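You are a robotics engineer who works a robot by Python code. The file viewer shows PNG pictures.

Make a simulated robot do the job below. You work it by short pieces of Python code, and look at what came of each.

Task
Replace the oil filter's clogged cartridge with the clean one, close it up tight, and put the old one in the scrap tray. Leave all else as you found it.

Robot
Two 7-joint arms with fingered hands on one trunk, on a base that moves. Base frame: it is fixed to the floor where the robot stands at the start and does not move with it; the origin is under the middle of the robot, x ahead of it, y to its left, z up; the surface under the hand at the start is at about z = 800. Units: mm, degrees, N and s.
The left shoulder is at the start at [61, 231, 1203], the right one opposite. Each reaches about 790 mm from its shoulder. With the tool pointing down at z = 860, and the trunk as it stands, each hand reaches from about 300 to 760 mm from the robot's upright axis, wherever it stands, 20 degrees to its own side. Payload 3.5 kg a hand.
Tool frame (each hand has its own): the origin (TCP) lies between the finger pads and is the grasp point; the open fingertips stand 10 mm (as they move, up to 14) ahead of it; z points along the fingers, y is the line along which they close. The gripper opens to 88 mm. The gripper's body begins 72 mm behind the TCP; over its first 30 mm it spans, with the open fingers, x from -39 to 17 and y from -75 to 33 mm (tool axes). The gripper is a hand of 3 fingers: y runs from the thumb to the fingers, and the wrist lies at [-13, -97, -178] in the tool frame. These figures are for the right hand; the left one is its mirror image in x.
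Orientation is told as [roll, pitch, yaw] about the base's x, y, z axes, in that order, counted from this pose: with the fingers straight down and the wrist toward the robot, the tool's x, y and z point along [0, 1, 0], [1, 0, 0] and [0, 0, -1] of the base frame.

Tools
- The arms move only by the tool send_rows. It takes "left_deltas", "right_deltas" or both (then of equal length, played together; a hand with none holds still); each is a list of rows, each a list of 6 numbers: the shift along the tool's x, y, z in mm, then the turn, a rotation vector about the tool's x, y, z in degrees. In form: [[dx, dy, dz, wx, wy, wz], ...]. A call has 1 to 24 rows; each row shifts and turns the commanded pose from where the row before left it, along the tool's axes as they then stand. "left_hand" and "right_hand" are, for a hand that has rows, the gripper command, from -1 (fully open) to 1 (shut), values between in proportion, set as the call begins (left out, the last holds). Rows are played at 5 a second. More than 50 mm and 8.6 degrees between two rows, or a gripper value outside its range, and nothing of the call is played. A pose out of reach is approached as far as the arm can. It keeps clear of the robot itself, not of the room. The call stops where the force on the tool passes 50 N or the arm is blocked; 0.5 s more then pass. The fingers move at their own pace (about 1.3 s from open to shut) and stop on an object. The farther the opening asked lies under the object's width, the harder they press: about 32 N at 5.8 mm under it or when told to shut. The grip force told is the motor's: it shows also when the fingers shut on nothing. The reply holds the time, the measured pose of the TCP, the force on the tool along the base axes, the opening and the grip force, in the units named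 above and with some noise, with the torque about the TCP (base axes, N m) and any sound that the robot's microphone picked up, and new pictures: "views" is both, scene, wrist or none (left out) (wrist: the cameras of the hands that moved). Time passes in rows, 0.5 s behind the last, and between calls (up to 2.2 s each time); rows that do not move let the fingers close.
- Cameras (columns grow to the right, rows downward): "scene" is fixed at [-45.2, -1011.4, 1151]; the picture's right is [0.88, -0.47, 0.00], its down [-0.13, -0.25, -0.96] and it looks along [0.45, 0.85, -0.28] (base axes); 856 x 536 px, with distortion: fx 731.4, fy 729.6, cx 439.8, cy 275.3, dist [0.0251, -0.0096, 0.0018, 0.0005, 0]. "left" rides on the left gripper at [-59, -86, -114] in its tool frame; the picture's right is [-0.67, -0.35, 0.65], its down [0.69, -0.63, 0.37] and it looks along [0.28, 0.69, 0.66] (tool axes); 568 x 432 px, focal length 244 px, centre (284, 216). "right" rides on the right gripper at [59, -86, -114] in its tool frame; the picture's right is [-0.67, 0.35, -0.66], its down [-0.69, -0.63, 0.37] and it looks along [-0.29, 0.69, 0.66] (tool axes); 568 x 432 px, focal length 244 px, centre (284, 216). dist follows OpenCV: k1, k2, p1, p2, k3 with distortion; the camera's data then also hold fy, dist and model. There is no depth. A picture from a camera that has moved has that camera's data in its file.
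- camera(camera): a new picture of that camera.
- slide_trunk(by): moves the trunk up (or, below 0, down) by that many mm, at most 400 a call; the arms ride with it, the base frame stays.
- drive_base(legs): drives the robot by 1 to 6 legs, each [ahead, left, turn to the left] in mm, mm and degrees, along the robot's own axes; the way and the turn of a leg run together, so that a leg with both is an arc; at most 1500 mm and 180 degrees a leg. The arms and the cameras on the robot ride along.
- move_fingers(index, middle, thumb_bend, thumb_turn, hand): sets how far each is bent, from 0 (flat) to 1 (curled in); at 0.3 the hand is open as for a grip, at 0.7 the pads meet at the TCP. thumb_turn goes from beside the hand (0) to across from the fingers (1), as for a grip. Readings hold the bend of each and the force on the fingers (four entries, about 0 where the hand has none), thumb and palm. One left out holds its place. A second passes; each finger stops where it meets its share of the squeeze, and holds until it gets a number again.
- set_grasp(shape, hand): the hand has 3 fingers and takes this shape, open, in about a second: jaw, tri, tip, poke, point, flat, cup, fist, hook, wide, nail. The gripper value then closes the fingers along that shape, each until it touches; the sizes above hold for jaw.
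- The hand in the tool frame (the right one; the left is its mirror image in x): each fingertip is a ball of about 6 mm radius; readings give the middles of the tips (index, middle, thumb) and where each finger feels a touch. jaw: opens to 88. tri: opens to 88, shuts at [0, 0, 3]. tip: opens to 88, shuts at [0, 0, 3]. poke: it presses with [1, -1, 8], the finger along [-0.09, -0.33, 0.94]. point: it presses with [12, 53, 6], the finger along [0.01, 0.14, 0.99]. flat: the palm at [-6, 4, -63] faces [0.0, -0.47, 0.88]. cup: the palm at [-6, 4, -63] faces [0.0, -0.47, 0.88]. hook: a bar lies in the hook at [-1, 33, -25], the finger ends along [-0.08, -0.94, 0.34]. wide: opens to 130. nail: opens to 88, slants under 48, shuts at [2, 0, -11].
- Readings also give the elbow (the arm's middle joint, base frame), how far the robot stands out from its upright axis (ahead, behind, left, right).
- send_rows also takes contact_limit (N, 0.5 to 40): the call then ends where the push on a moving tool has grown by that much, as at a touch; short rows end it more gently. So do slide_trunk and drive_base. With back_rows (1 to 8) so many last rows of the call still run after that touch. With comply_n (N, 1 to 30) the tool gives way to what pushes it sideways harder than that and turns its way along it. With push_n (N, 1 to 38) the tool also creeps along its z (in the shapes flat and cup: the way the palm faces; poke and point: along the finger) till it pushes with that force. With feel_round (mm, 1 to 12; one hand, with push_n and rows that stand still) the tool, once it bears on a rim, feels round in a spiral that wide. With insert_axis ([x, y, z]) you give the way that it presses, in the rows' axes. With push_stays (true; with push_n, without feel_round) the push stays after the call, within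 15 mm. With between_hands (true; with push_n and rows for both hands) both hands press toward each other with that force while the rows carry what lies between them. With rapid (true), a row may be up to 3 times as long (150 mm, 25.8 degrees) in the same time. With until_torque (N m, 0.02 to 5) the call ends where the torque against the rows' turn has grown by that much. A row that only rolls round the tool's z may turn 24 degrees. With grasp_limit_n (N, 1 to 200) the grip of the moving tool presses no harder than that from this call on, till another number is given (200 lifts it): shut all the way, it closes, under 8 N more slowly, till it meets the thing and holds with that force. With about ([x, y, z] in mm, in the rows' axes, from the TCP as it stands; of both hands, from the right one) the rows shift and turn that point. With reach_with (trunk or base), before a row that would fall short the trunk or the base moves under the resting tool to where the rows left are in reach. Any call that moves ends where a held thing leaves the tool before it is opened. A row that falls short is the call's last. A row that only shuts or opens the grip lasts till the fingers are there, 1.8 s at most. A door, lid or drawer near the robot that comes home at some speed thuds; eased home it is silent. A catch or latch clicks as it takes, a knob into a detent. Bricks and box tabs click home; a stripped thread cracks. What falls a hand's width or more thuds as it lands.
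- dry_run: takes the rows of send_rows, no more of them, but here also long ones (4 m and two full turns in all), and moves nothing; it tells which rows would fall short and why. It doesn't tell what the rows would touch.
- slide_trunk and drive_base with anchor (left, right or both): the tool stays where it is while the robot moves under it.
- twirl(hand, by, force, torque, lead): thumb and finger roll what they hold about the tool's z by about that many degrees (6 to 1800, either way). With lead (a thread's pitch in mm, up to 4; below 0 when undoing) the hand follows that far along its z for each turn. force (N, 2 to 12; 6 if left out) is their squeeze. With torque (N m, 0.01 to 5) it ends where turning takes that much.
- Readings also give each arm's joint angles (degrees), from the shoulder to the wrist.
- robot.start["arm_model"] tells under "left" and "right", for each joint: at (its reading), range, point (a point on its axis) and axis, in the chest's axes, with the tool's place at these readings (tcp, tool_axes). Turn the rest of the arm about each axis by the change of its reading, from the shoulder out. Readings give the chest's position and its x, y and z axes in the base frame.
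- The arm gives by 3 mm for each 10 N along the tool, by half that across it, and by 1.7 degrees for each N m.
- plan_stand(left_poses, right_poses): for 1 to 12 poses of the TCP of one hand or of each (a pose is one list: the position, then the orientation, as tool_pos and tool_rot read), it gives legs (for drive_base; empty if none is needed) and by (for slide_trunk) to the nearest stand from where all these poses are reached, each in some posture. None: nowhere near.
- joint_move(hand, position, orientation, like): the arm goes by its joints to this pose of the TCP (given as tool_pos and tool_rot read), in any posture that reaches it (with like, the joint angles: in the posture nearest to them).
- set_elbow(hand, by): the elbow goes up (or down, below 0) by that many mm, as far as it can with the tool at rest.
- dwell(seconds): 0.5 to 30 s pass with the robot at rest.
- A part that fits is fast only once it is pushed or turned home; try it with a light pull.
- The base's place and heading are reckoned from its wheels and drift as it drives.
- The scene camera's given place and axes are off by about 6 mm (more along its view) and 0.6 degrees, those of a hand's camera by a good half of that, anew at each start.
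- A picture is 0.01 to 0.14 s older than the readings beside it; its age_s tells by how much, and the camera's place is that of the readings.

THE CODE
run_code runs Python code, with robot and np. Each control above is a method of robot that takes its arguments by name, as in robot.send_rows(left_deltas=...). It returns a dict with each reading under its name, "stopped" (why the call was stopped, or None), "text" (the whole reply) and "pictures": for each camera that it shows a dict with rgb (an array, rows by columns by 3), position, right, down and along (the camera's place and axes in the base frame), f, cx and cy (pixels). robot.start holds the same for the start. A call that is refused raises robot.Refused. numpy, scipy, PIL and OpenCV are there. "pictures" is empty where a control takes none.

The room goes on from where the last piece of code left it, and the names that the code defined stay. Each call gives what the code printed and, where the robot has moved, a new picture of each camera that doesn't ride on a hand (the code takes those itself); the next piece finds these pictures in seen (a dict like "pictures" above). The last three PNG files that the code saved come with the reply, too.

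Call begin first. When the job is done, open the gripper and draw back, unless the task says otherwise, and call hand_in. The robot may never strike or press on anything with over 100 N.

Request:
begin()

```text
The code runs in /workdir/runs/start0.
time_s: 0.0
left_tool_pos: [463.3, -58.0, 1114.4]
left_tool_rot: [0.1, -0.1, -0.1]
left_ft_force: [0.5, -0.1, -0.4]
left_wrist_torque: [-0.01, 0.02, 0.01]
left_finger_gap: 87.4
left_grip_force: 0.0
left_shape: jaw
left_bend: [0.3, 0.3, 0.3, 0.97]
left_finger forces: [0.0, 0.0, 0.0, 0.0, 0.0, 0.0]
left_fingertips: [[-5.1, 49.4, 1.9], [9.2, 50.3, 3.9], [0.3, -51.1, 1.0]]
left_joint angles: [126.9, 33.1, -92.9, 100.6, 108.7, -88.2, 122.8]
left_elbow: [317.3, 230.7, 1363.0]
right_tool_pos: [336.6, -346.6, 958.2]
right_tool_rot: [0.2, 0.1, 0.0]
right_ft_force: [0.5, 0.1, -0.5]
right_wrist_torque: [-0.01, 0.01, -0.02]
right_finger_gap: 87.3
right_grip_force: 0.1
right_shape: jaw
right_bend: [0.3, 0.3, 0.3, 0.97]
right_finger forces: [0.0, 0.0, 0.0, 0.0, 0.0, 0.1]
right_fingertips: [[4.8, 48.5, 2.7], [-9.2, 50.1, 3.5], [0.1, -50.0, 1.2]]
right_joint angles: [-14.4, 71.3, 17.4, 144.1, 78.0, -87.9, 69.4]
right_elbow: [12.9, -529.5, 1088.6]
trunk travel left (down, up): [-254.0, 201.0]
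robot x, y, heading: [-4.6, 4.0, -0.4]
stands out: [528.0, 230.0, 304.0, 606.0]
chest position: [4.3, -2.5, 1177.8]
chest axes: [[0.994, 0.0002, -0.1098], [0.0, 1.0, 0.0016], [0.1098, -0.0016, 0.994]]
at 0 s; pictures: scene
```

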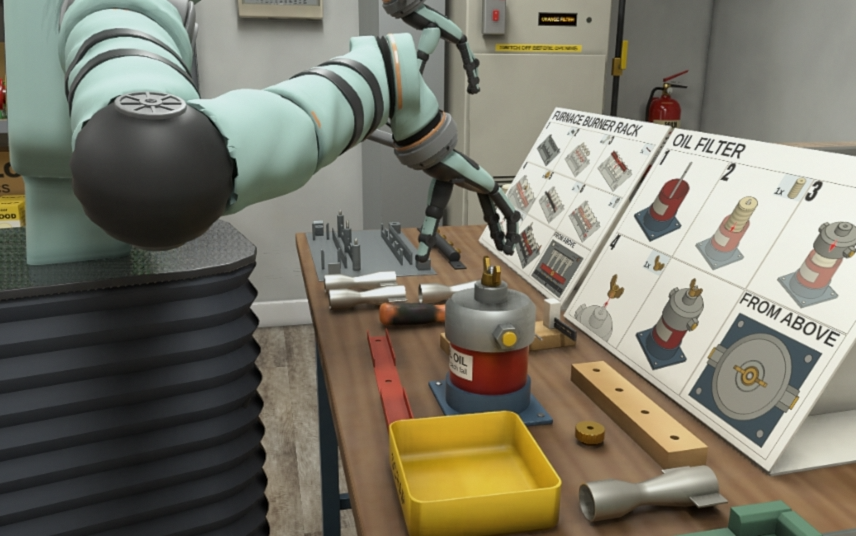

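```python
from PIL import Image
import cv2, json
print(robot.start.keys())
def save(p,name,scale=1):
    im=Image.fromarray(np.asarray(p['rgb']).astype(np.uint8))
    if scale!=1: im=im.resize((int(im.width*scale),int(im.height*scale)),Image.LANCZOS)
    im.save(name)
P={}
for c in ['scene','left','right']:
    r=robot.camera(camera=c)
    p=r['pictures'][c]; P[c]=p
    print(c,{k:v for k,v in p.items() if k!='rgb'})
    save(p,c+'.png',2)
print(r.keys())
print(robot.start['arm_model'])
```

```text
dict_keys(['stopped', 'text', 'time_s', 'left_tool_pos', 'left_tool_rot', 'left_ft_force', 'left_wrist_torque', 'left_finger_gap', 'left_grip_force', 'left_shape', 'left_bend', 'left_finger forces', 'left_fingertips', 'left_joint angles', 'left_elbow', 'right_tool_pos', 'right_tool_rot', 'right_ft_force', 'right_wrist_torque', 'right_finger_gap', 'right_grip_force', 'right_shape', 'right_bend', 'right_finger forces', 'right_fingertips', 'right_joint angles', 'right_elbow', 'trunk travel left (down, up)', 'robot x, y, heading', 'stands out', 'chest position', 'chest axes', 'pictures', 'arm_model'])
scene {'position': array([  -45.2, -1011.4,  1151. ]), 'right': array([ 0.8847, -0.4661,  0.    ]), 'down': array([-0.132 , -0.2505, -0.9591]), 'along': array([ 0.4471,  0.8485, -0.2831]), 'f': 731.4, 'cx': 439.8, 'cy': 275.3, 'fy': 729.6, 'dist': array([ 0.0251, -0.0096,  0.0018,  0.0005,  0.    ]), 'model': 'radial', 'age_s': 0.116}
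left {'position': array([ 376.3, -120. , 1228. ]), 'right': array([-0.3494, -0.6689, -0.6561]), 'down': array([-0.6285,  0.6867, -0.3654]), 'along': array([ 0.6949,  0.2847, -0.6604]), 'f': 244.4, 'cx': 284.0, 'cy': 216.0, 'age_s': 0.114}
right {'position': array([ 251.8, -288.9, 1072.9]), 'right': array([ 0.3508, -0.6702,  0.654 ]), 'down': array([-0.628 , -0.6865, -0.3667]), 'along': array([ 0.6947, -0.2821, -0.6617]), 'f': 244.4, 'cx': 284.0, 'cy': 216.0, 'age_s': 0.115}
dict_keys(['stopped', 'text', 'taken', 'pictures'])
{'left': {'at': [126.86, 33.08, -92.88, 100.61, 108.71, -88.17, 122.83], 'range': [[-66.0, 170.0], [-23.0, 147.0], [-147.0, 147.0], [2.0, 144.0], [-164.0, 164.0], [-164.0, 164.0], [-172.0, 172.0]], 'point': [[37.5, 174.9, 0.7], [53.4, 233.0, 31.1], [122.8, 241.3, 88.3], [292.0, 233.1, 217.1], [324.6, 143.2, 208.9], [344.7, -42.5, 154.9], [382.4, -42.5, 115.0]], 'axis': [[0.0004, -0.9558, -0.294], [-0.6014, -0.2351, 0.7636], [-0.7683, -0.0919, -0.6335], [0.5896, 0.2835, -0.7563], [-0.1034, 0.9552, 0.2774], [-0.8725, 0.469, -0.1372], [-0.6868, 0.0015, 0.7269]], 'slides': [False, False, False, False, False, False, False], 'tcp': [460.7, -55.5, -11.0], 'tool_axes': [[-0.0002, 1.0, -0.0023], [0.9938, 0.0004, 0.111], [0.111, -0.0022, -0.9938]]}, 'right': {'at': [-14.43, 71.32, 17.41, 144.09, 78.04, -87.93, 69.39], 'range': [[-66.0, 170.0], [-23.0, 147.0], [-147.0, 147.0], [2.0, 144.0], [-164.0, 164.0], [-164.0, 164.0], [-172.0, 172.0]], 'point': [[37.5, -171.1, 1.3], [32.5, -238.3, 2.0], [19.3, -323.4, -25.2], [17.1, -526.9, -87.3], [101.3, -486.0, -66.1], [236.4, -356.9, -12.8], [274.2, -356.9, -52.8]], 'axis': [[-0.0008, -0.9549, 0.2971], [-0.9689, 0.0742, 0.2359], [-0.1455, -0.9423, -0.3014], [-0.0991, -0.2892, 0.9521], [0.6952, 0.6645, 0.2742], [0.933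, -0.3033, 0.1935], [0.6865, -0.0009, -0.7271]], 'slides': [False, False, False, False, False, False, False], 'tcp': [352.4, -344.4, -178.8], 'tool_axes': [[-0.0011, 1.0, -0.0023], [0.9939, 0.0013, 0.1107], [0.1107, -0.0022, -0.9939]]}}
at 0 s; pictures: scene.png, left.png, right.png
```

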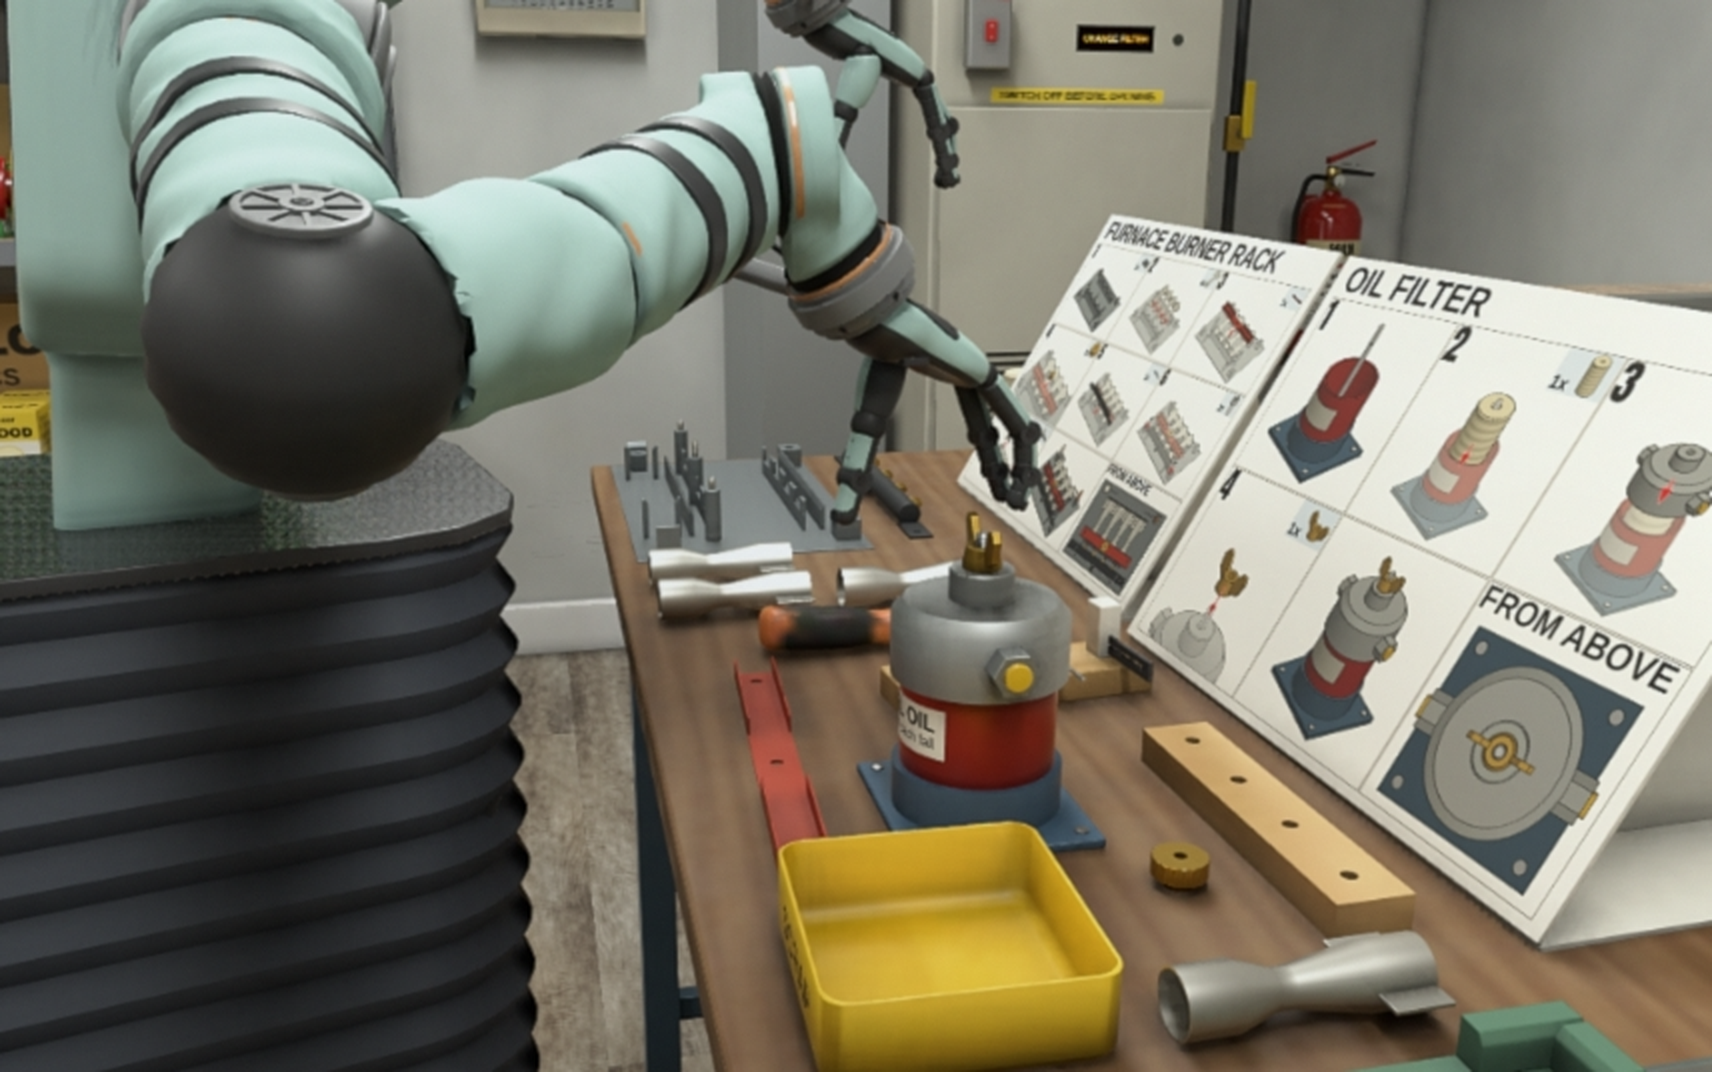

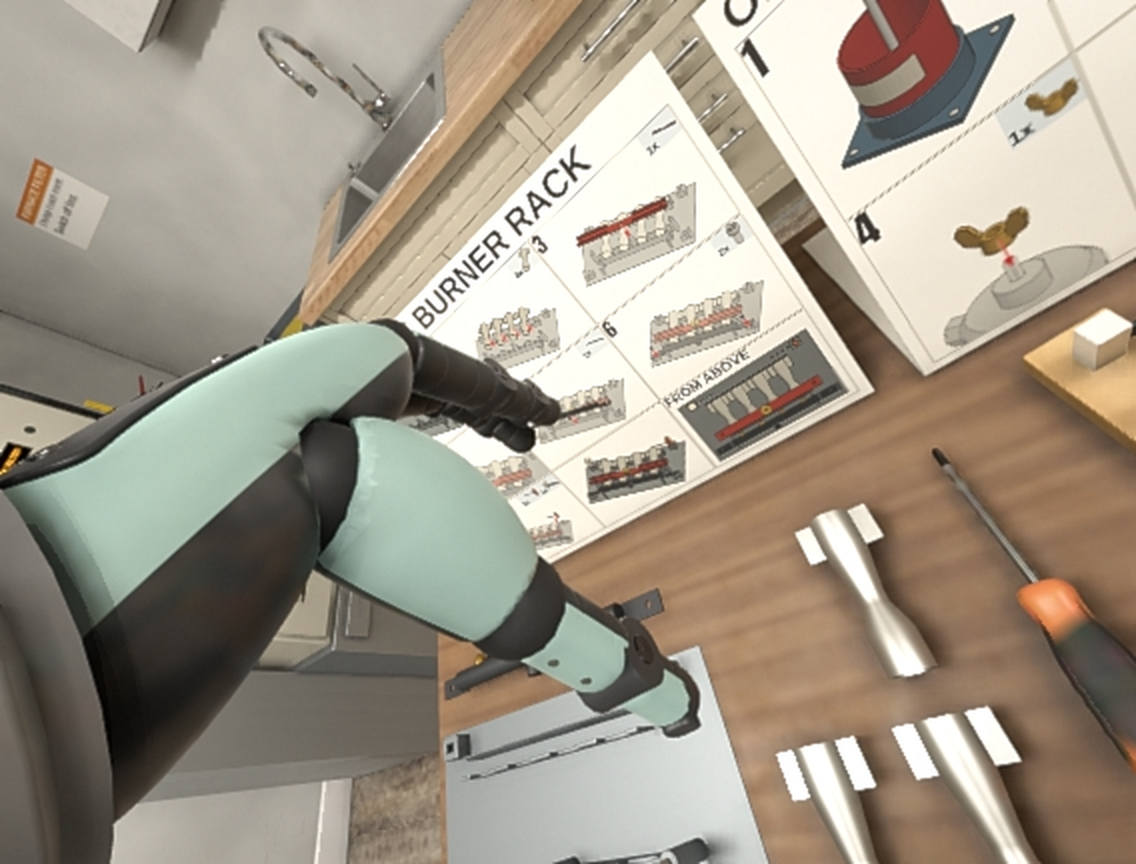

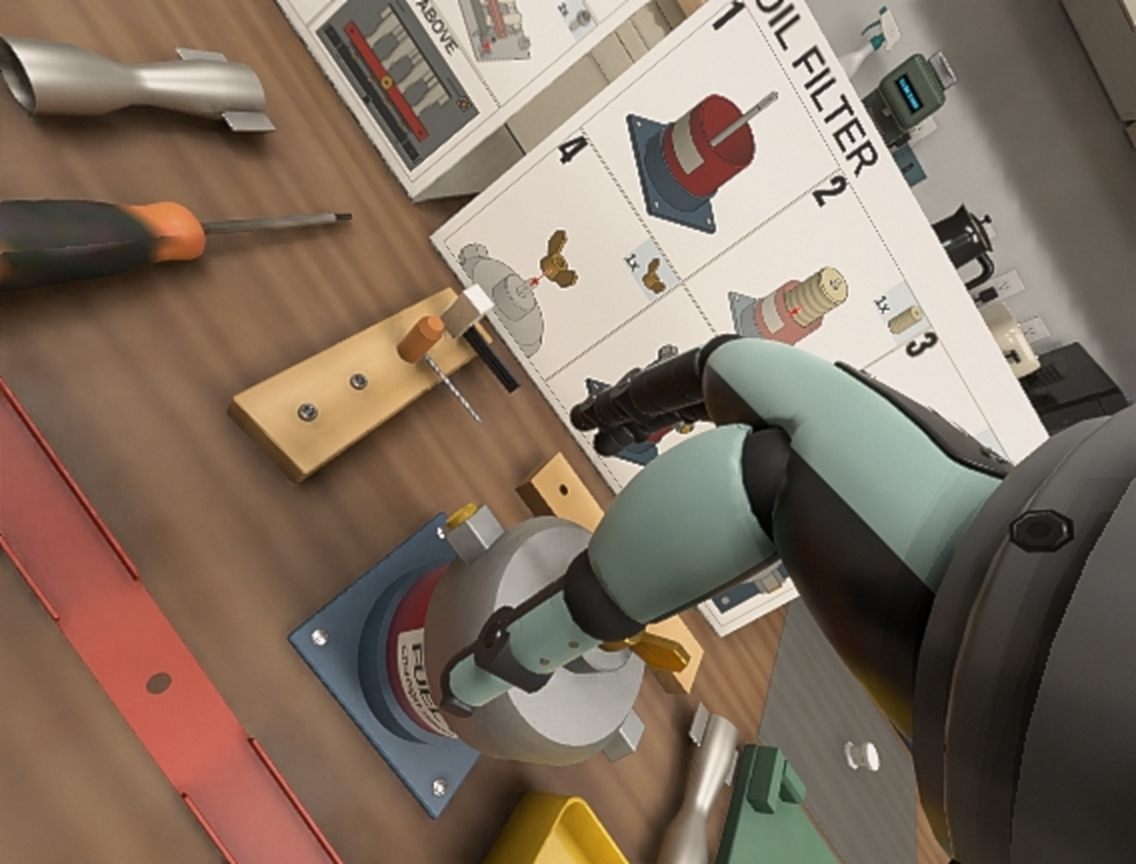

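```python
from scipy.spatial.transform import Rotation as Rot
R0=np.array([[0,1,0],[1,0,0],[0,0,-1.]]).T
def rpy2R(rpy): return Rot.from_euler('xyz',rpy,degrees=True).as_matrix()@R0
def R2rpy(R): return Rot.from_matrix(R@R0.T).as_euler('xyz',degrees=True)
S={'r':robot.start}
def upd(r):
    if 'right_tool_pos' in r: S['r']=r
    return r
def pose(h):
    r=S['r']; return np.array(r[h+'_tool_pos'],float), rpy2R(r[h+'_tool_rot'])
def ray(p,u,v):
    fy=p.get('fy',p['f'])
    if 'dist' in p:
        K=np.array([[p['f'],0,p['cx']],[0,fy,p['cy']],[0,0,1]])
        x,y=cv2.undistortPoints(np.array([[[u,v]]],float),K,np.array(p['dist'],float))[0,0]
    else: x,y=(u-p['cx'])/p['f'],(v-p['cy'])/fy
    d=x*np.array(p['right'])+y*np.array(p['down'])+np.array(p['along'])
    return np.array(p['position'],float),d/np.linalg.norm(d)
def onz(p,u,v,z):
    o,d=ray(p,u,v); return o+d*(z-o[2])/d[2]
def proj(p,X):
    X=np.atleast_2d(np.array(X,float))-p['position']
    c=np.stack([X@p['right'],X@p['down'],X@p['along']],1)
    K=np.array([[p['f'],0,p['cx']],[0,p.get('fy',p['f']),p['cy']],[0,0,1]])
    uv,_=cv2.projectPoints(c,np.zeros(3),np.zeros(3),K,np.array(p.get('dist',np.zeros(5)),float))
    return uv[:,0,:]
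def tri(*obs):
    A=np.zeros((3,3));b=np.zeros(3);rs=[]
    for p,u,v in obs:
        o,d=ray(p,u,v);M=np.eye(3)-np.outer(d,d);A+=M;b+=M@o;rs.append((o,M))
    X=np.linalg.solve(A,b)
    return X.round(1),[round(float(np.linalg.norm(M@(X-o))),1) for o,M in rs]
def crop(p,box,name,scale=4,grid=0):
    from PIL import ImageDraw
    im=Image.fromarray(np.asarray(p['rgb']).astype(np.uint8)).crop(box)
    im=im.resize((int(im.width*scale),int(im.height*scale)),Image.BICUBIC)
    if grid:
        d=ImageDraw.Draw(im)
        for u in range((box[0]//grid+1)*grid,box[2],grid):
            x=(u+.5-box[0])*scale; d.line([x,0,x,10],fill=(0,255,255)); d.text((x+2,10),str(u),fill=(0,255,255))
        for v in range((box[1]//grid+1)*grid,box[3],grid):
            y=(v+.5-box[1])*scale; d.line([0,y,10,y],fill=(0,255,255)); d.text((12,y-5),str(v),fill=(0,255,255))
    im.save(name)
crop(P['scene'],(420,230,600,440),'a.png',5,20)
crop(P['scene'],(560,120,856,480),'b.png',3)
crop(P['scene'],(440,0,700,130),'c.png',5)
print(tri((P['scene'],438.5,383),(P['right'],160,318)))
print(tri((P['scene'],491,283),(P['right'],305,323)))
for n,(u,v) in dict(tray1=(390,423),tray2=(512,411),tray3=(561,483),tray4=(410,503)).items(): print(n,onz(P['scene'],u,v,840))
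print(onz(P['right'],430,378,860), onz(P['right'],385,385,830))
```

```text
(array([ 309.2, -341.9,  801.4]), [3.0, 3.0])
(array([ 333.5, -405.5,  932.9]), [0.5, 0.5])
tray1 [ 189.78334958 -470.32927228  840.        ]
tray2 [ 298.63351374 -501.4068981   840.        ]
tray3 [ 266.23288244 -618.76563344  840.        ]
tray4 [ 152.8338567  -588.91281613  840.        ]
[ 453.89680712 -759.98698997  860.        ] [ 404.47518543 -678.20795667  830.        ]
at 0 s; pictures: a.png, b.png, c.png
```

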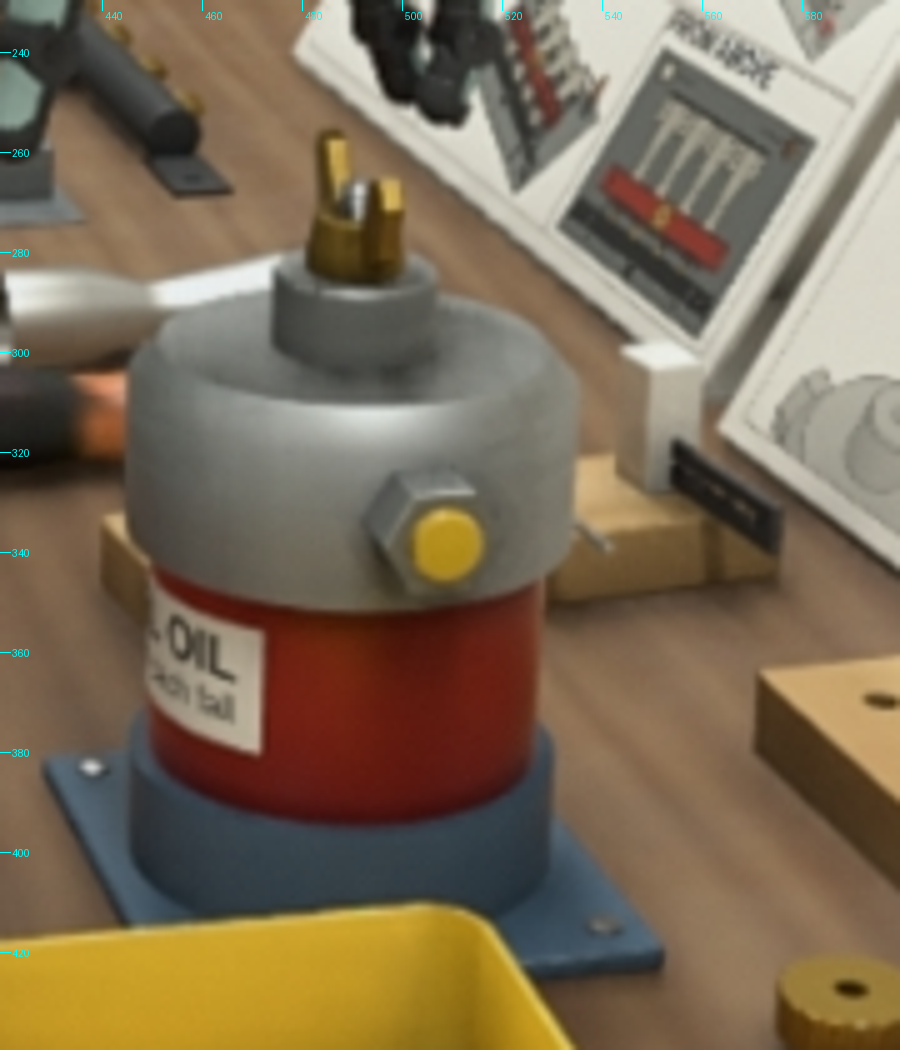

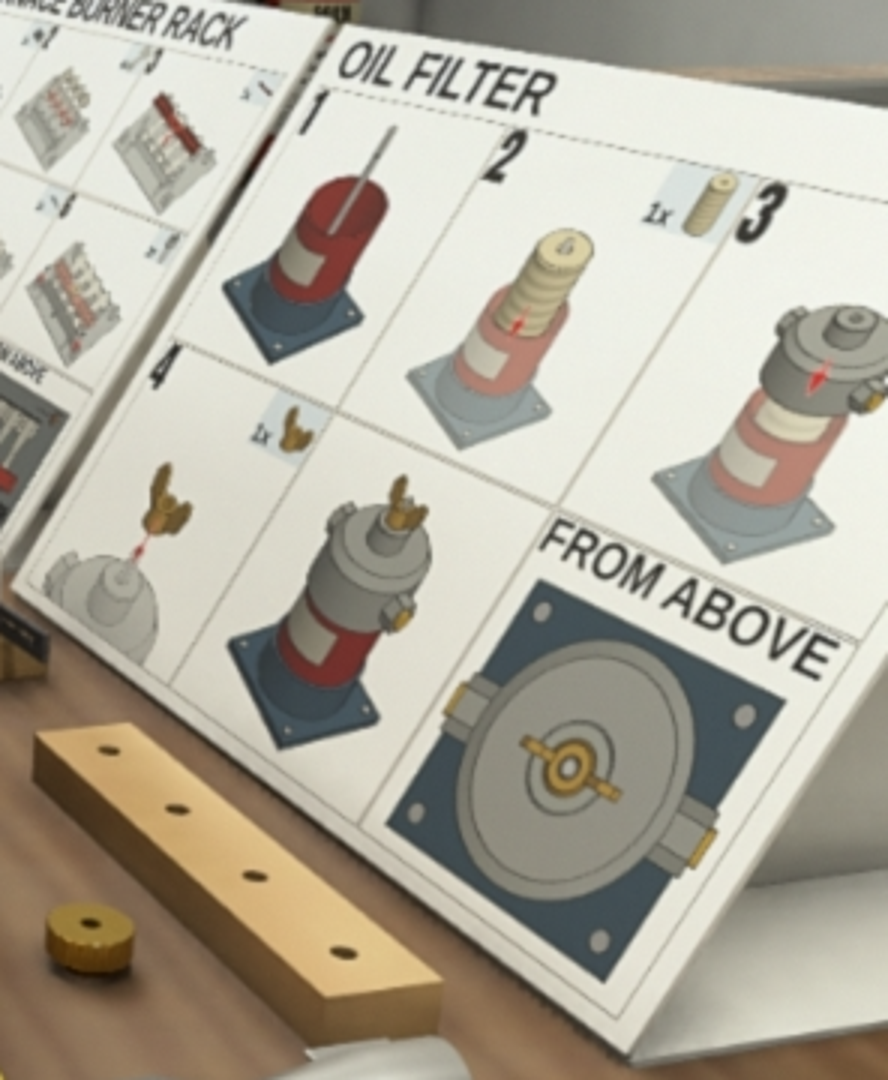

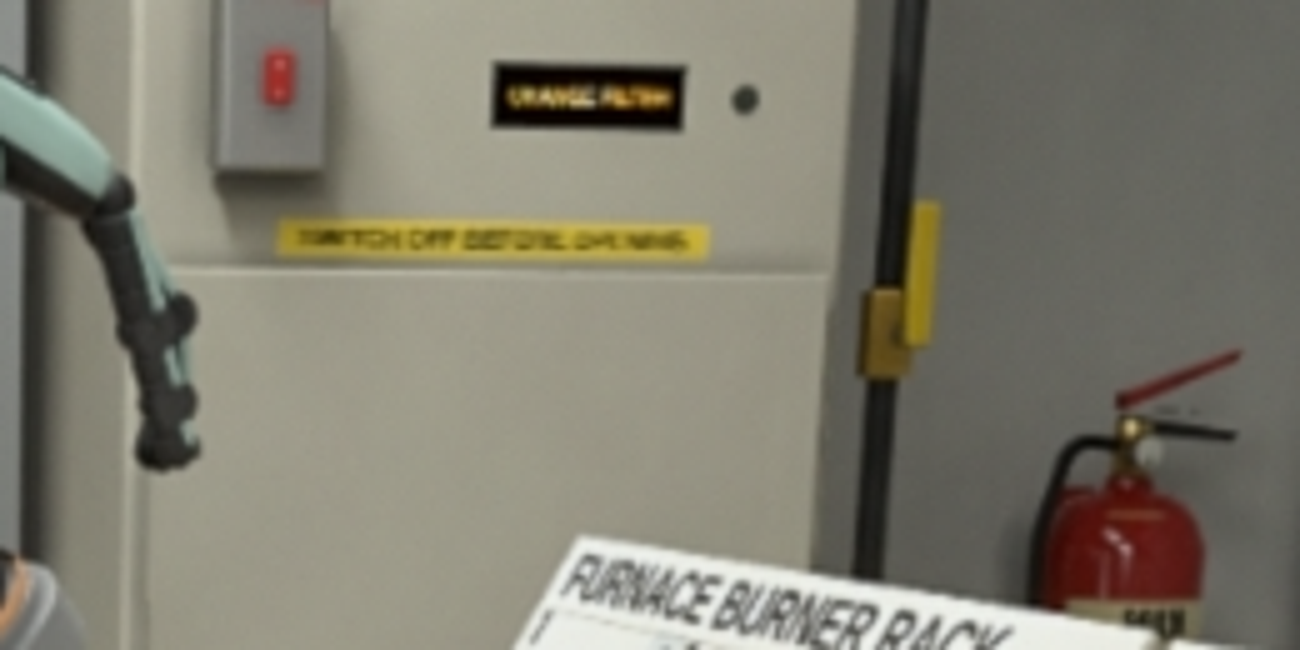

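```python
def mkrows(p0,Ra,p1,Rb,step=40,astep=8,n=None):
    p0=np.array(p0,float);p1=np.array(p1,float)
    rv=Rot.from_matrix(Ra.T@Rb).as_rotvec(degrees=True)
    if n is None: n=int(max(1,np.ceil(np.linalg.norm(p1-p0)/step),np.ceil(np.linalg.norm(rv)/astep)))
    rows=[];R=Ra.copy();dR=Rot.from_rotvec(rv/n,degrees=True).as_matrix()
    for i in range(n):
        rows.append([float(x) for x in list(R.T@(p1-p0)/n)+list(rv/n)]);R=R@dR
    return rows
def brief(r,h):
    k=['tool_pos','tool_rot','ft_force','wrist_torque','finger_gap','grip_force']
    print(h,'t',r.get('time_s'),'stop:',r['stopped'],*[f"{x}={r.get(h+'_'+x)}" for x in k])
    for line in r['text'].split('\n'):
        key=line.split(':')[0]
        if key not in r and line.strip(): print('   >>',line)
    ex=[k for k in r if k not in robot.start and k!='pictures']
    if ex: print('   extra',{k:r[k] for k in ex})
def send(h,rows,hand=None,quiet=False,**kw):
    a={h+'_deltas':rows}
    if hand is not None: a[h+'_hand']=hand
    r=upd(robot.send_rows(**a,**kw))
    if not quiet or r['stopped']: brief(r,h)
    return r
def goto(h,pos=None,rpy=None,R=None,step=40,astep=8,hand=None,quiet=False,settle=0,**kw):
    p0,Ra=pose(h)
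    if pos is None: pos=p0
    Rb=R if R is not None else (Ra if rpy is None else rpy2R(rpy))
    rows=mkrows(p0,Ra,pos,Rb,step,astep)+[[0]*6]*settle
    for i in range(0,len(rows),24):
        r=send(h,rows[i:i+24],hand,quiet or i+24<len(rows),**kw)
        if r['stopped']: break
    return r
def dry(h,pos,rpy):
    p0,Ra=pose(h)
    rows=mkrows(p0,Ra,pos,rpy2R(rpy),n=8)
    r=robot.dry_run(**{h+'_deltas':rows}); print(r['text']); return r
def snap(c,name=None,scale=2):
    p=robot.camera(camera=c)['pictures'][c]
    if name: save(p,name,scale)
    return p
goto('right',[336,-346,1080])
dry('right',[260,-560,1100],[0,0,-30])
```

```text
right t 2.0 stop: None tool_pos=[335.2, -344.5, 1081.2] tool_rot=[0.2, 0.1, 0.0] ft_force=[-0.3, -0.4, 0.4] wrist_torque=[-0.02, -0.03, -0.01] finger_gap=87.8 grip_force=0.0
   extra {"right joints allow a turn about the tool's z of": [80.0, -90.0]}
every row is in reach
right fingertips at the last pose, as now bent (base frame): [[306.0, -581.0, 1099.0], [300.0, -594.0, 1098.0], [217.0, -536.0, 1100.0]]
at 2 s; pictures: scene
```

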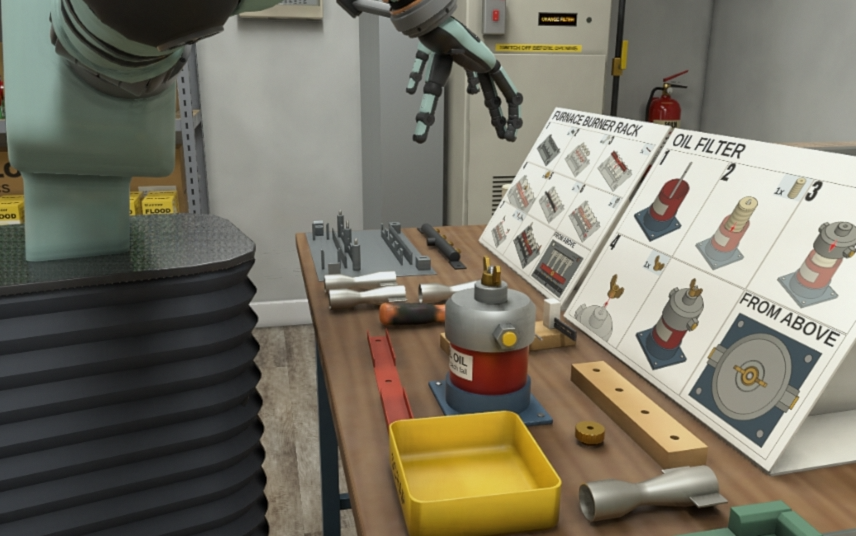

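```python
P['r1']=snap('right','a.png')
goto('right',[260,-560,1100],[0,0,-30])
P['r2']=snap('right','b.png')
goto('right',[200,-660,1100],[0,0,-70])
P['r3']=snap('right','c.png')
```

```text
right t 3.8 stop: None tool_pos=[261.6, -560.9, 1099.3] tool_rot=[0.0, -0.1, -29.8] ft_force=[0.0, -0.2, -0.7] wrist_torque=[0.03, 0.01, 0.0] finger_gap=87.8 grip_force=0.1
   extra {"right joints allow a turn about the tool's z of": [70.0, -80.0]}
right t 5.5 stop: None tool_pos=[200.3, -660.7, 1100.8] tool_rot=[-0.1, -0.2, -70.1] ft_force=[0.4, -0.3, 0.0] wrist_torque=[0.01, -0.01, 0.01] finger_gap=87.8 grip_force=0.1
   extra {"right joints allow a turn about the tool's z of": [50.0, -110.0]}
at 6 s; pictures: scene, a.png, b.png, c.png
```

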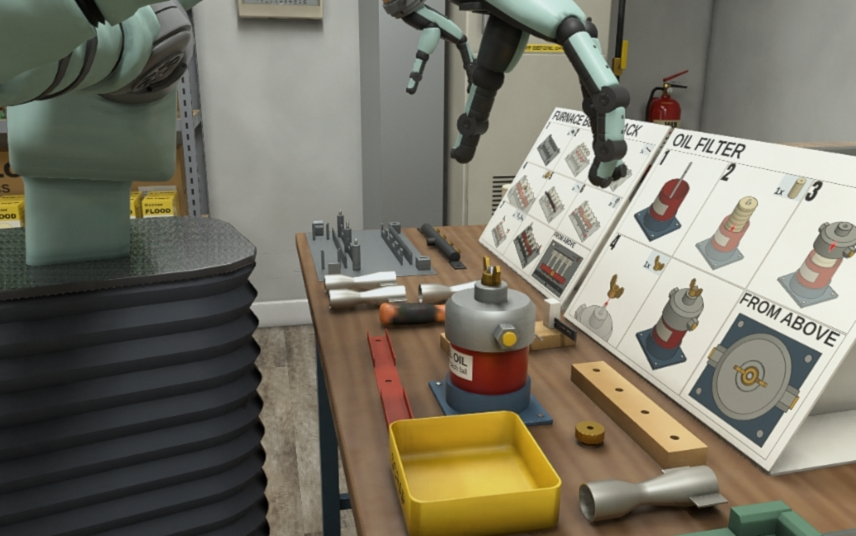

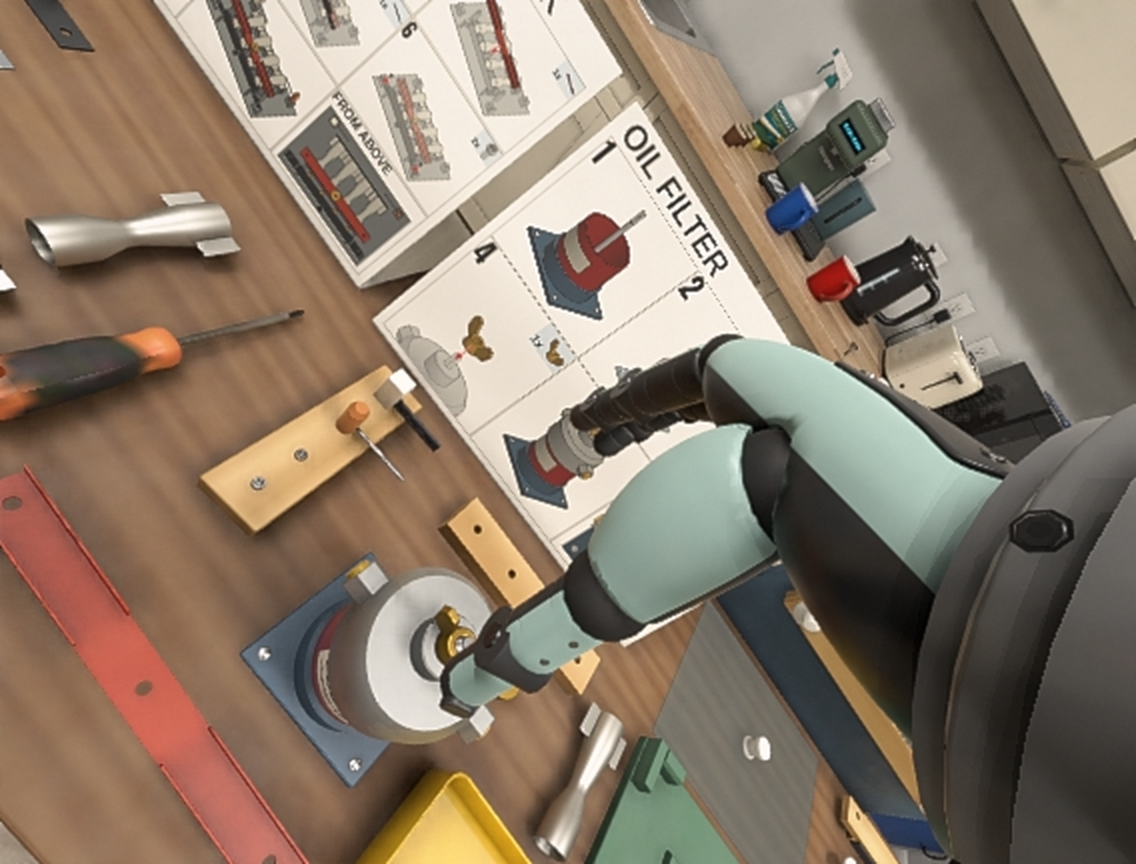

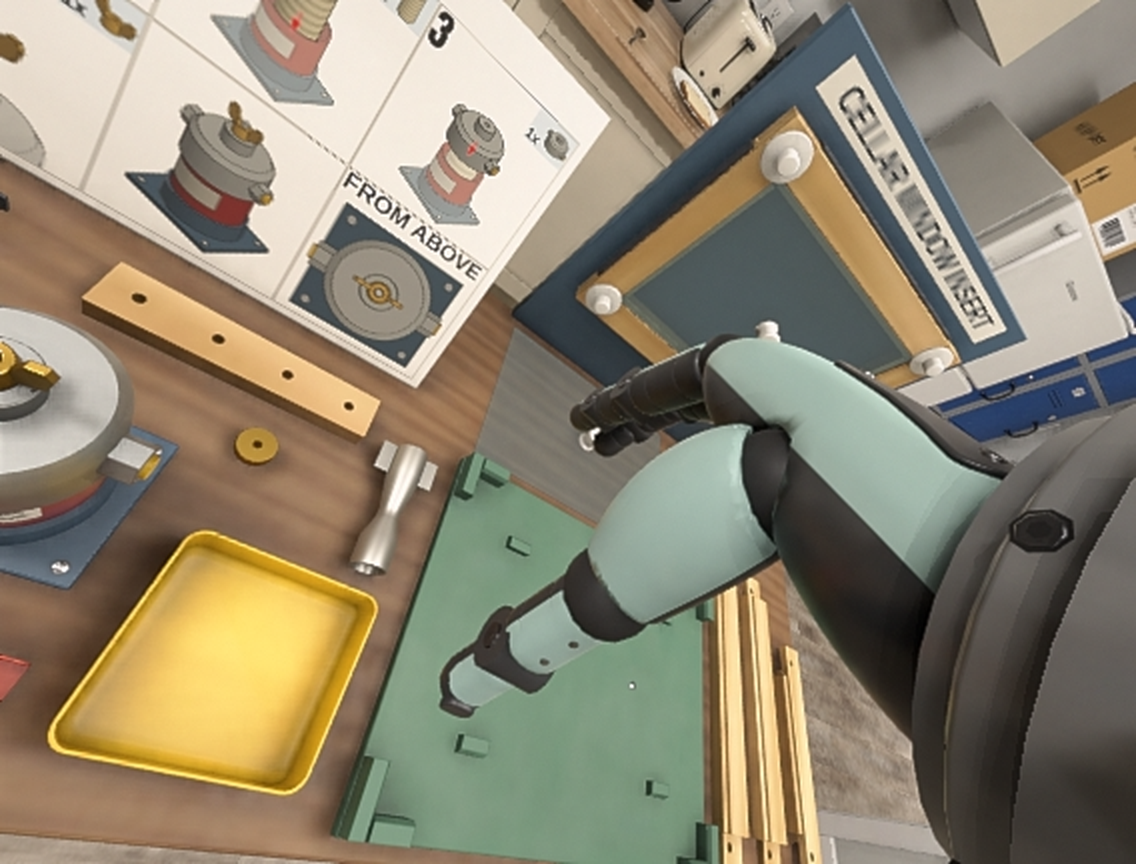

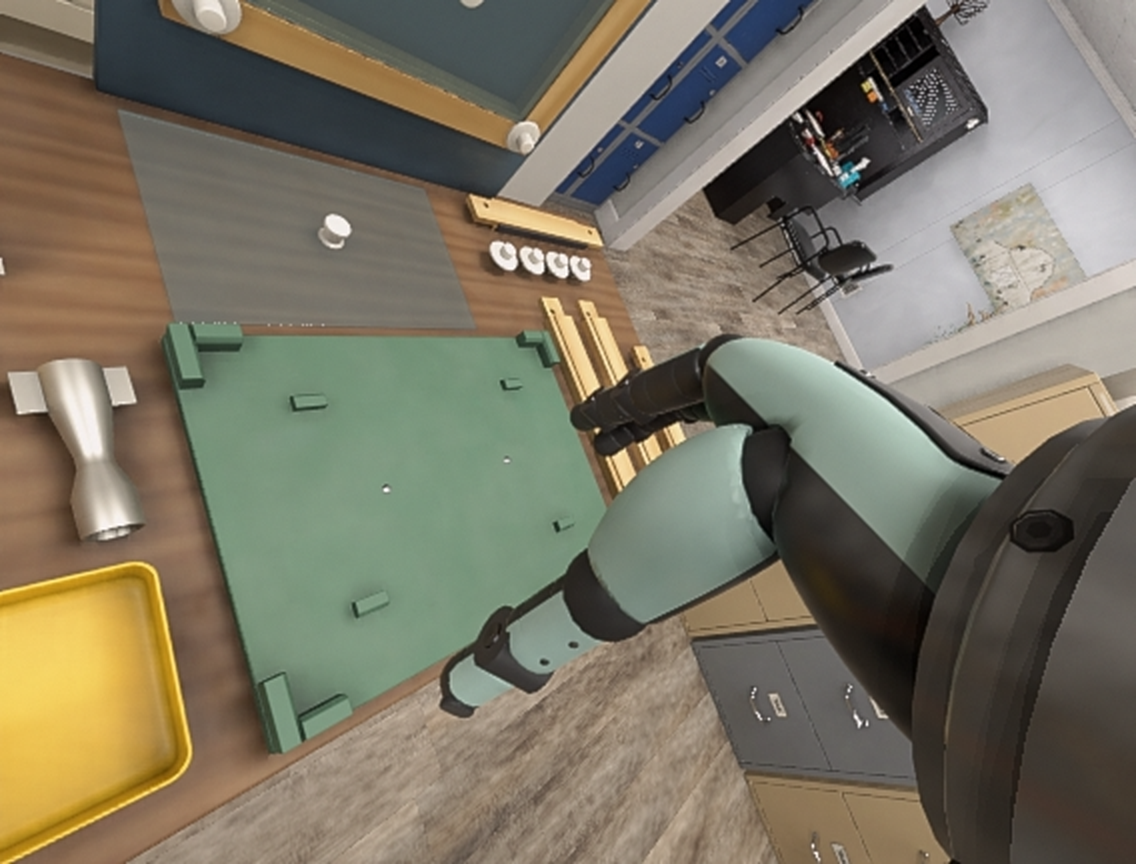

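```python
goto('right',[260,-500,1100],[0,0,-20])
dry('left',[400,150,1120],[0,0,0])
goto('left',[400,150,1120],[0,0,0])
P['l1']=snap('left','a.png')
goto('left',[350,330,1120],[0,0,30])
P['l2']=snap('left','b.png')
goto('left',[250,480,1120],[0,0,70])
P['l3']=snap('left','c.png')
```

```text
right t 7.3 stop: None tool_pos=[258.6, -499.9, 1101.0] tool_rot=[-0.3, -0.2, -20.1] ft_force=[-0.4, 0.6, 0.5] wrist_torque=[-0.02, 0.02, 0.02] finger_gap=87.8 grip_force=0.1
   extra {"right joints allow a turn about the tool's z of": [70.0, -80.0]}
every row is in reach
left fingertips at the last pose, as now bent (base frame): [[447.0, 145.0, 1119.0], [448.0, 159.0, 1118.0], [348.0, 150.0, 1120.0]]
left t 9.6 stop: None tool_pos=[397.4, 150.2, 1120.2] tool_rot=[0.1, 0.0, -0.1] ft_force=[0.2, 0.9, 0.4] wrist_torque=[0.0, 0.0, -0.02] finger_gap=87.5 grip_force=0.0
   extra {"left joints allow a turn about the tool's z of": [110.0, -90.0]}
left t 12.8 stop: None tool_pos=[348.8, 330.0, 1118.7] tool_rot=[-0.2, 0.2, 30.0] ft_force=[0.0, 0.0, 0.4] wrist_torque=[0.02, 0.01, 0.0] finger_gap=87.5 grip_force=0.0
   extra {"left joints allow a turn about the tool's z of": [110.0, -20.0]}
left t 15.1 stop: None tool_pos=[250.9, 479.3, 1120.8] tool_rot=[0.1, 0.1, 70.2] ft_force=[-0.1, 0.0, -0.1] wrist_torque=[0.04, 0.0, -0.01] finger_gap=87.5 grip_force=0.0
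   extra {"left joints allow a turn about the tool's z of": [120.0, -10.0]}
at 15 s; pictures: scene, a.png, b.png, c.png
```

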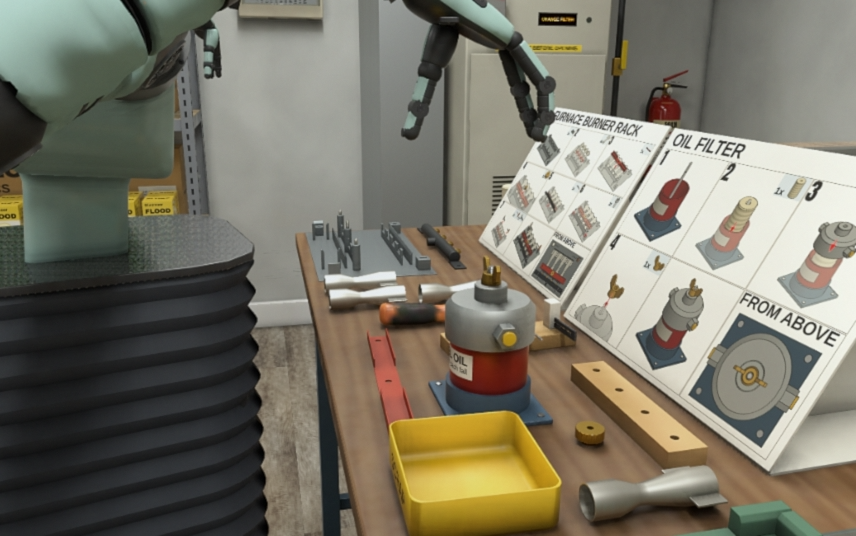

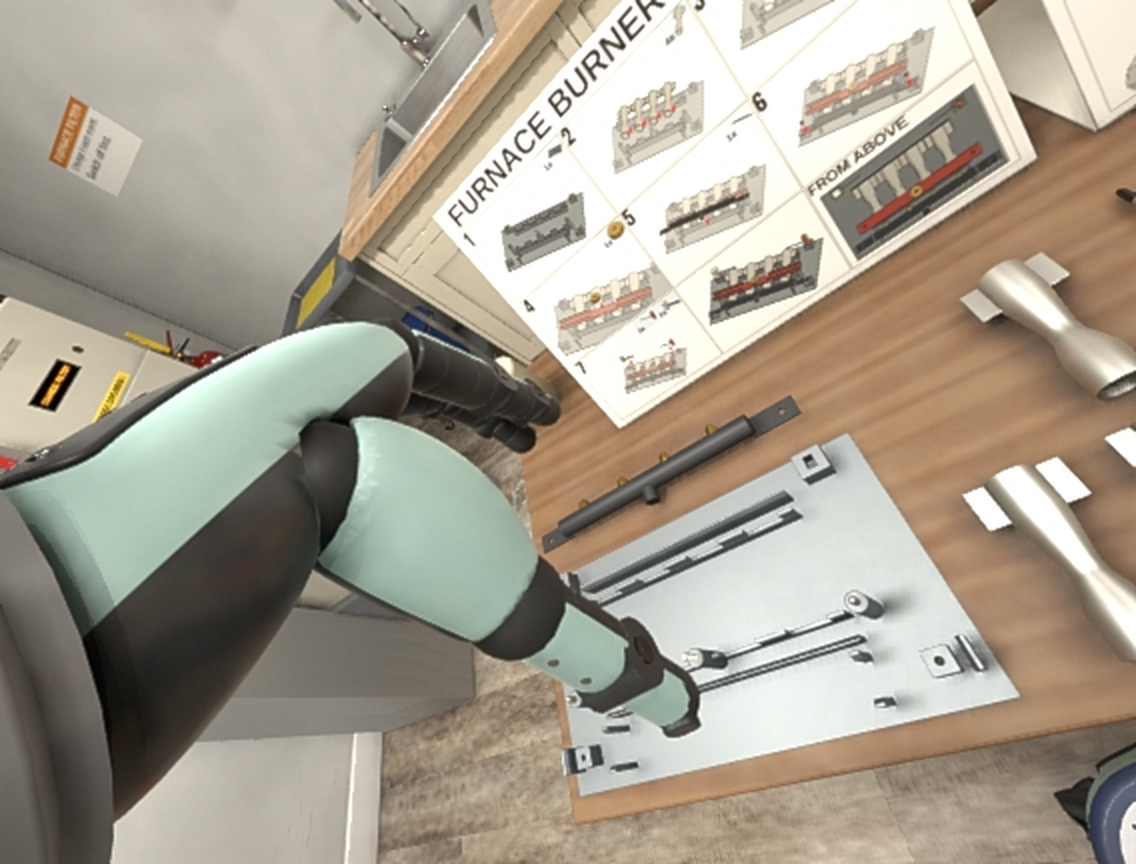

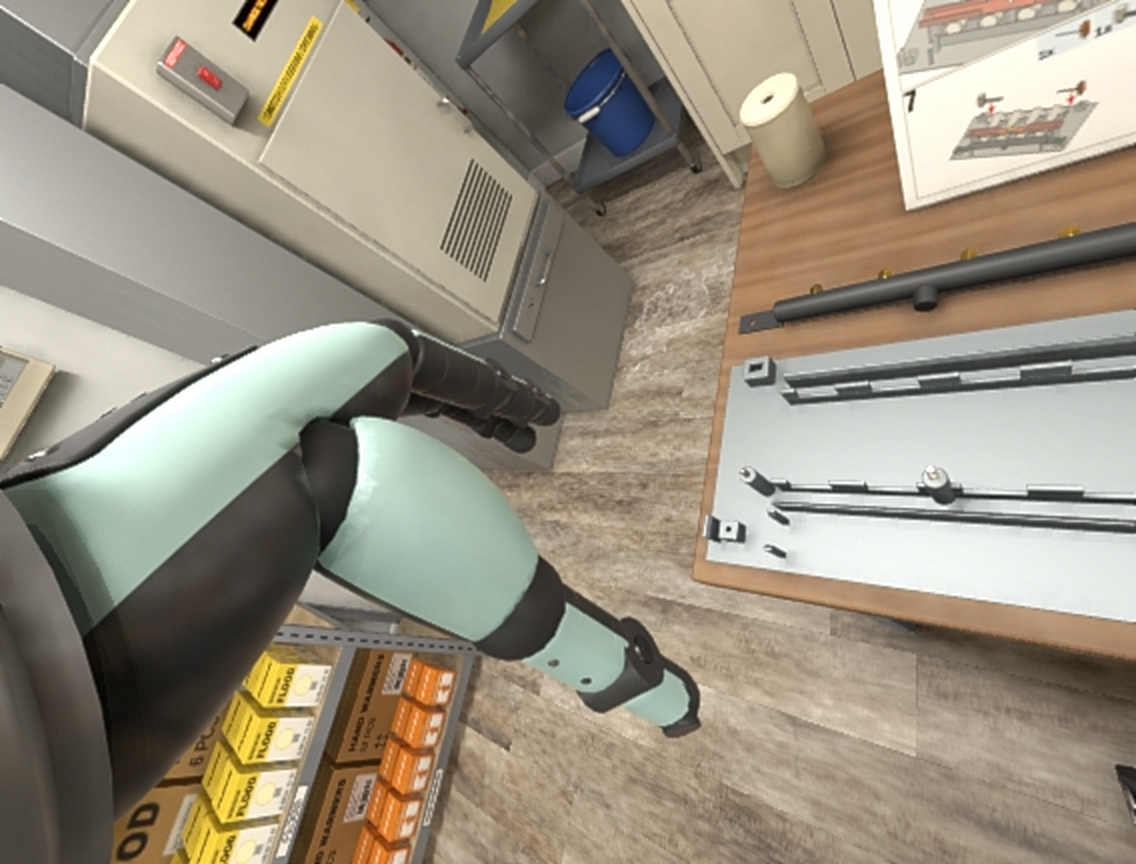

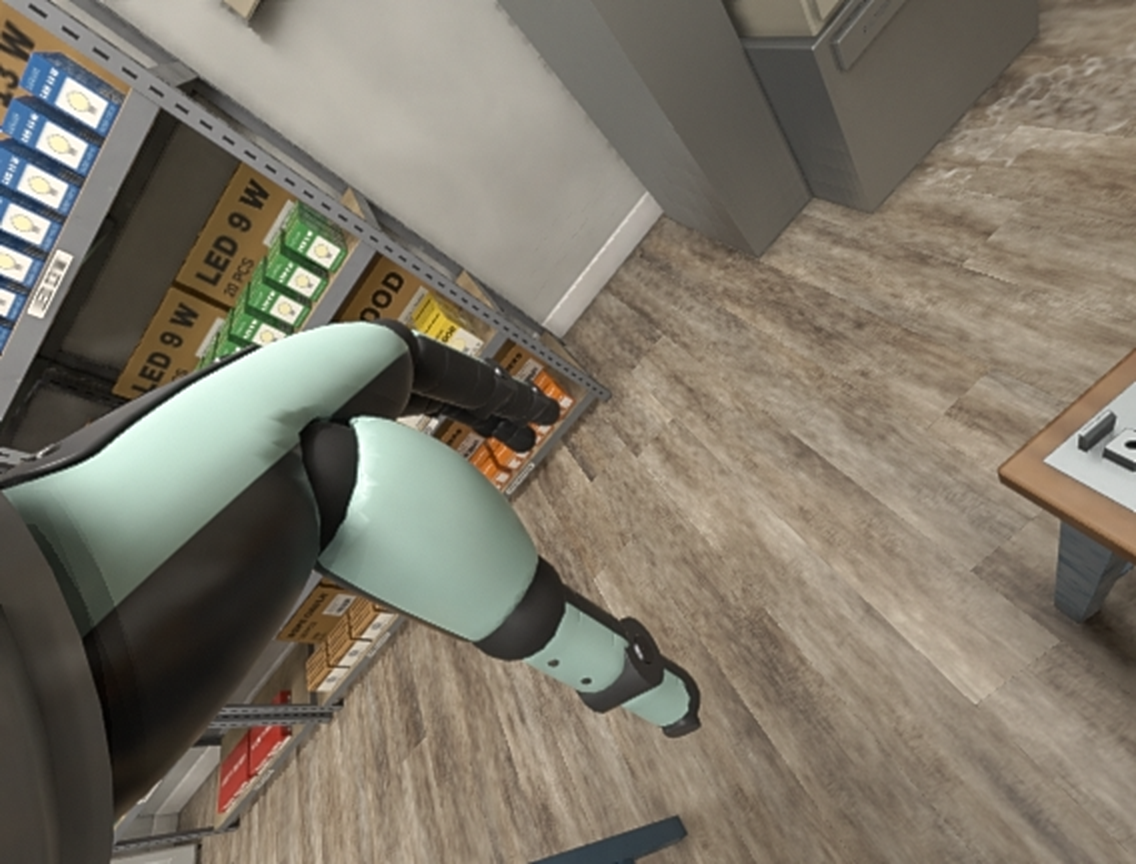

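```python
crop(P['l2'],(340,10,480,130),'a.png',7,10)
print('bench corner near-left',onz(P['l2'],347,289,800), onz(P['l1'],288,411,800),onz(P['l3'],500,237,800))
print('bench far-left',onz(P['l2'],376,65,800))
print('bench edge',onz(P['l1'],567,358,800), onz(P['r3'],70,430,800),onz(P['r2'],10,416,800))
print('cart base',onz(P['l2'],398,80,800))
print('board corner',onz(P['l2'],454,105,800),onz(P['l1'],310,213,800), onz(P['l1'],518,80,800))
print('board top corner',tri((P['l1'],217,108),(P['scene'],556,108)))
print('board2',onz(P['r1'],187,160,800),onz(P['r2'],208,193,800), tri((P['r1'],319,51),(P['scene'],674,128)))
print('tray',[onz(P['r2'],u/2,v/2,838).round() for u,v in [(195,528),(382,598),(295,797),(45,748)]])
print(tri((P['r2'],190/2+5,533/2),(P['scene'],512,411)))
```

```text
bench corner near-left [396.5582392  457.77597555 800.        ] [394.69118858 460.68446645 800.        ] [394.52234258 454.61432546 800.        ]
bench far-left [951.18200926 320.85294754 800.        ]
bench edge [291.13431258  65.39542269 800.        ] [ 136.21778651 -547.48957674  800.        ] [ 160.57134434 -462.6125866   800.        ]
cart base [853.00940197 282.92913354 800.        ]
board corner [706.73472276 207.65871    800.        ] [708.91727424 213.44823992 800.        ] [ 595.85878742 -204.78494223  800.        ]
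board top corner (array([ 838.2,  173.8, 1068.4]), [8.2, 8.2])
board2 [ 578.71130818 -220.82612035  800.        ] [ 493.01234493 -633.22406985  800.        ] (array([ 720.5, -252.8, 1062.7]), [2.7, 2.7])
tray [array([ 311., -490.,  838.]), array([ 279., -614.,  838.]), array([ 164., -578.,  838.]), array([ 198., -460.,  838.])]
(array([ 307.3, -492.5,  834.5]), [2.3, 2.3])
at 15 s; pictures: a.png
```

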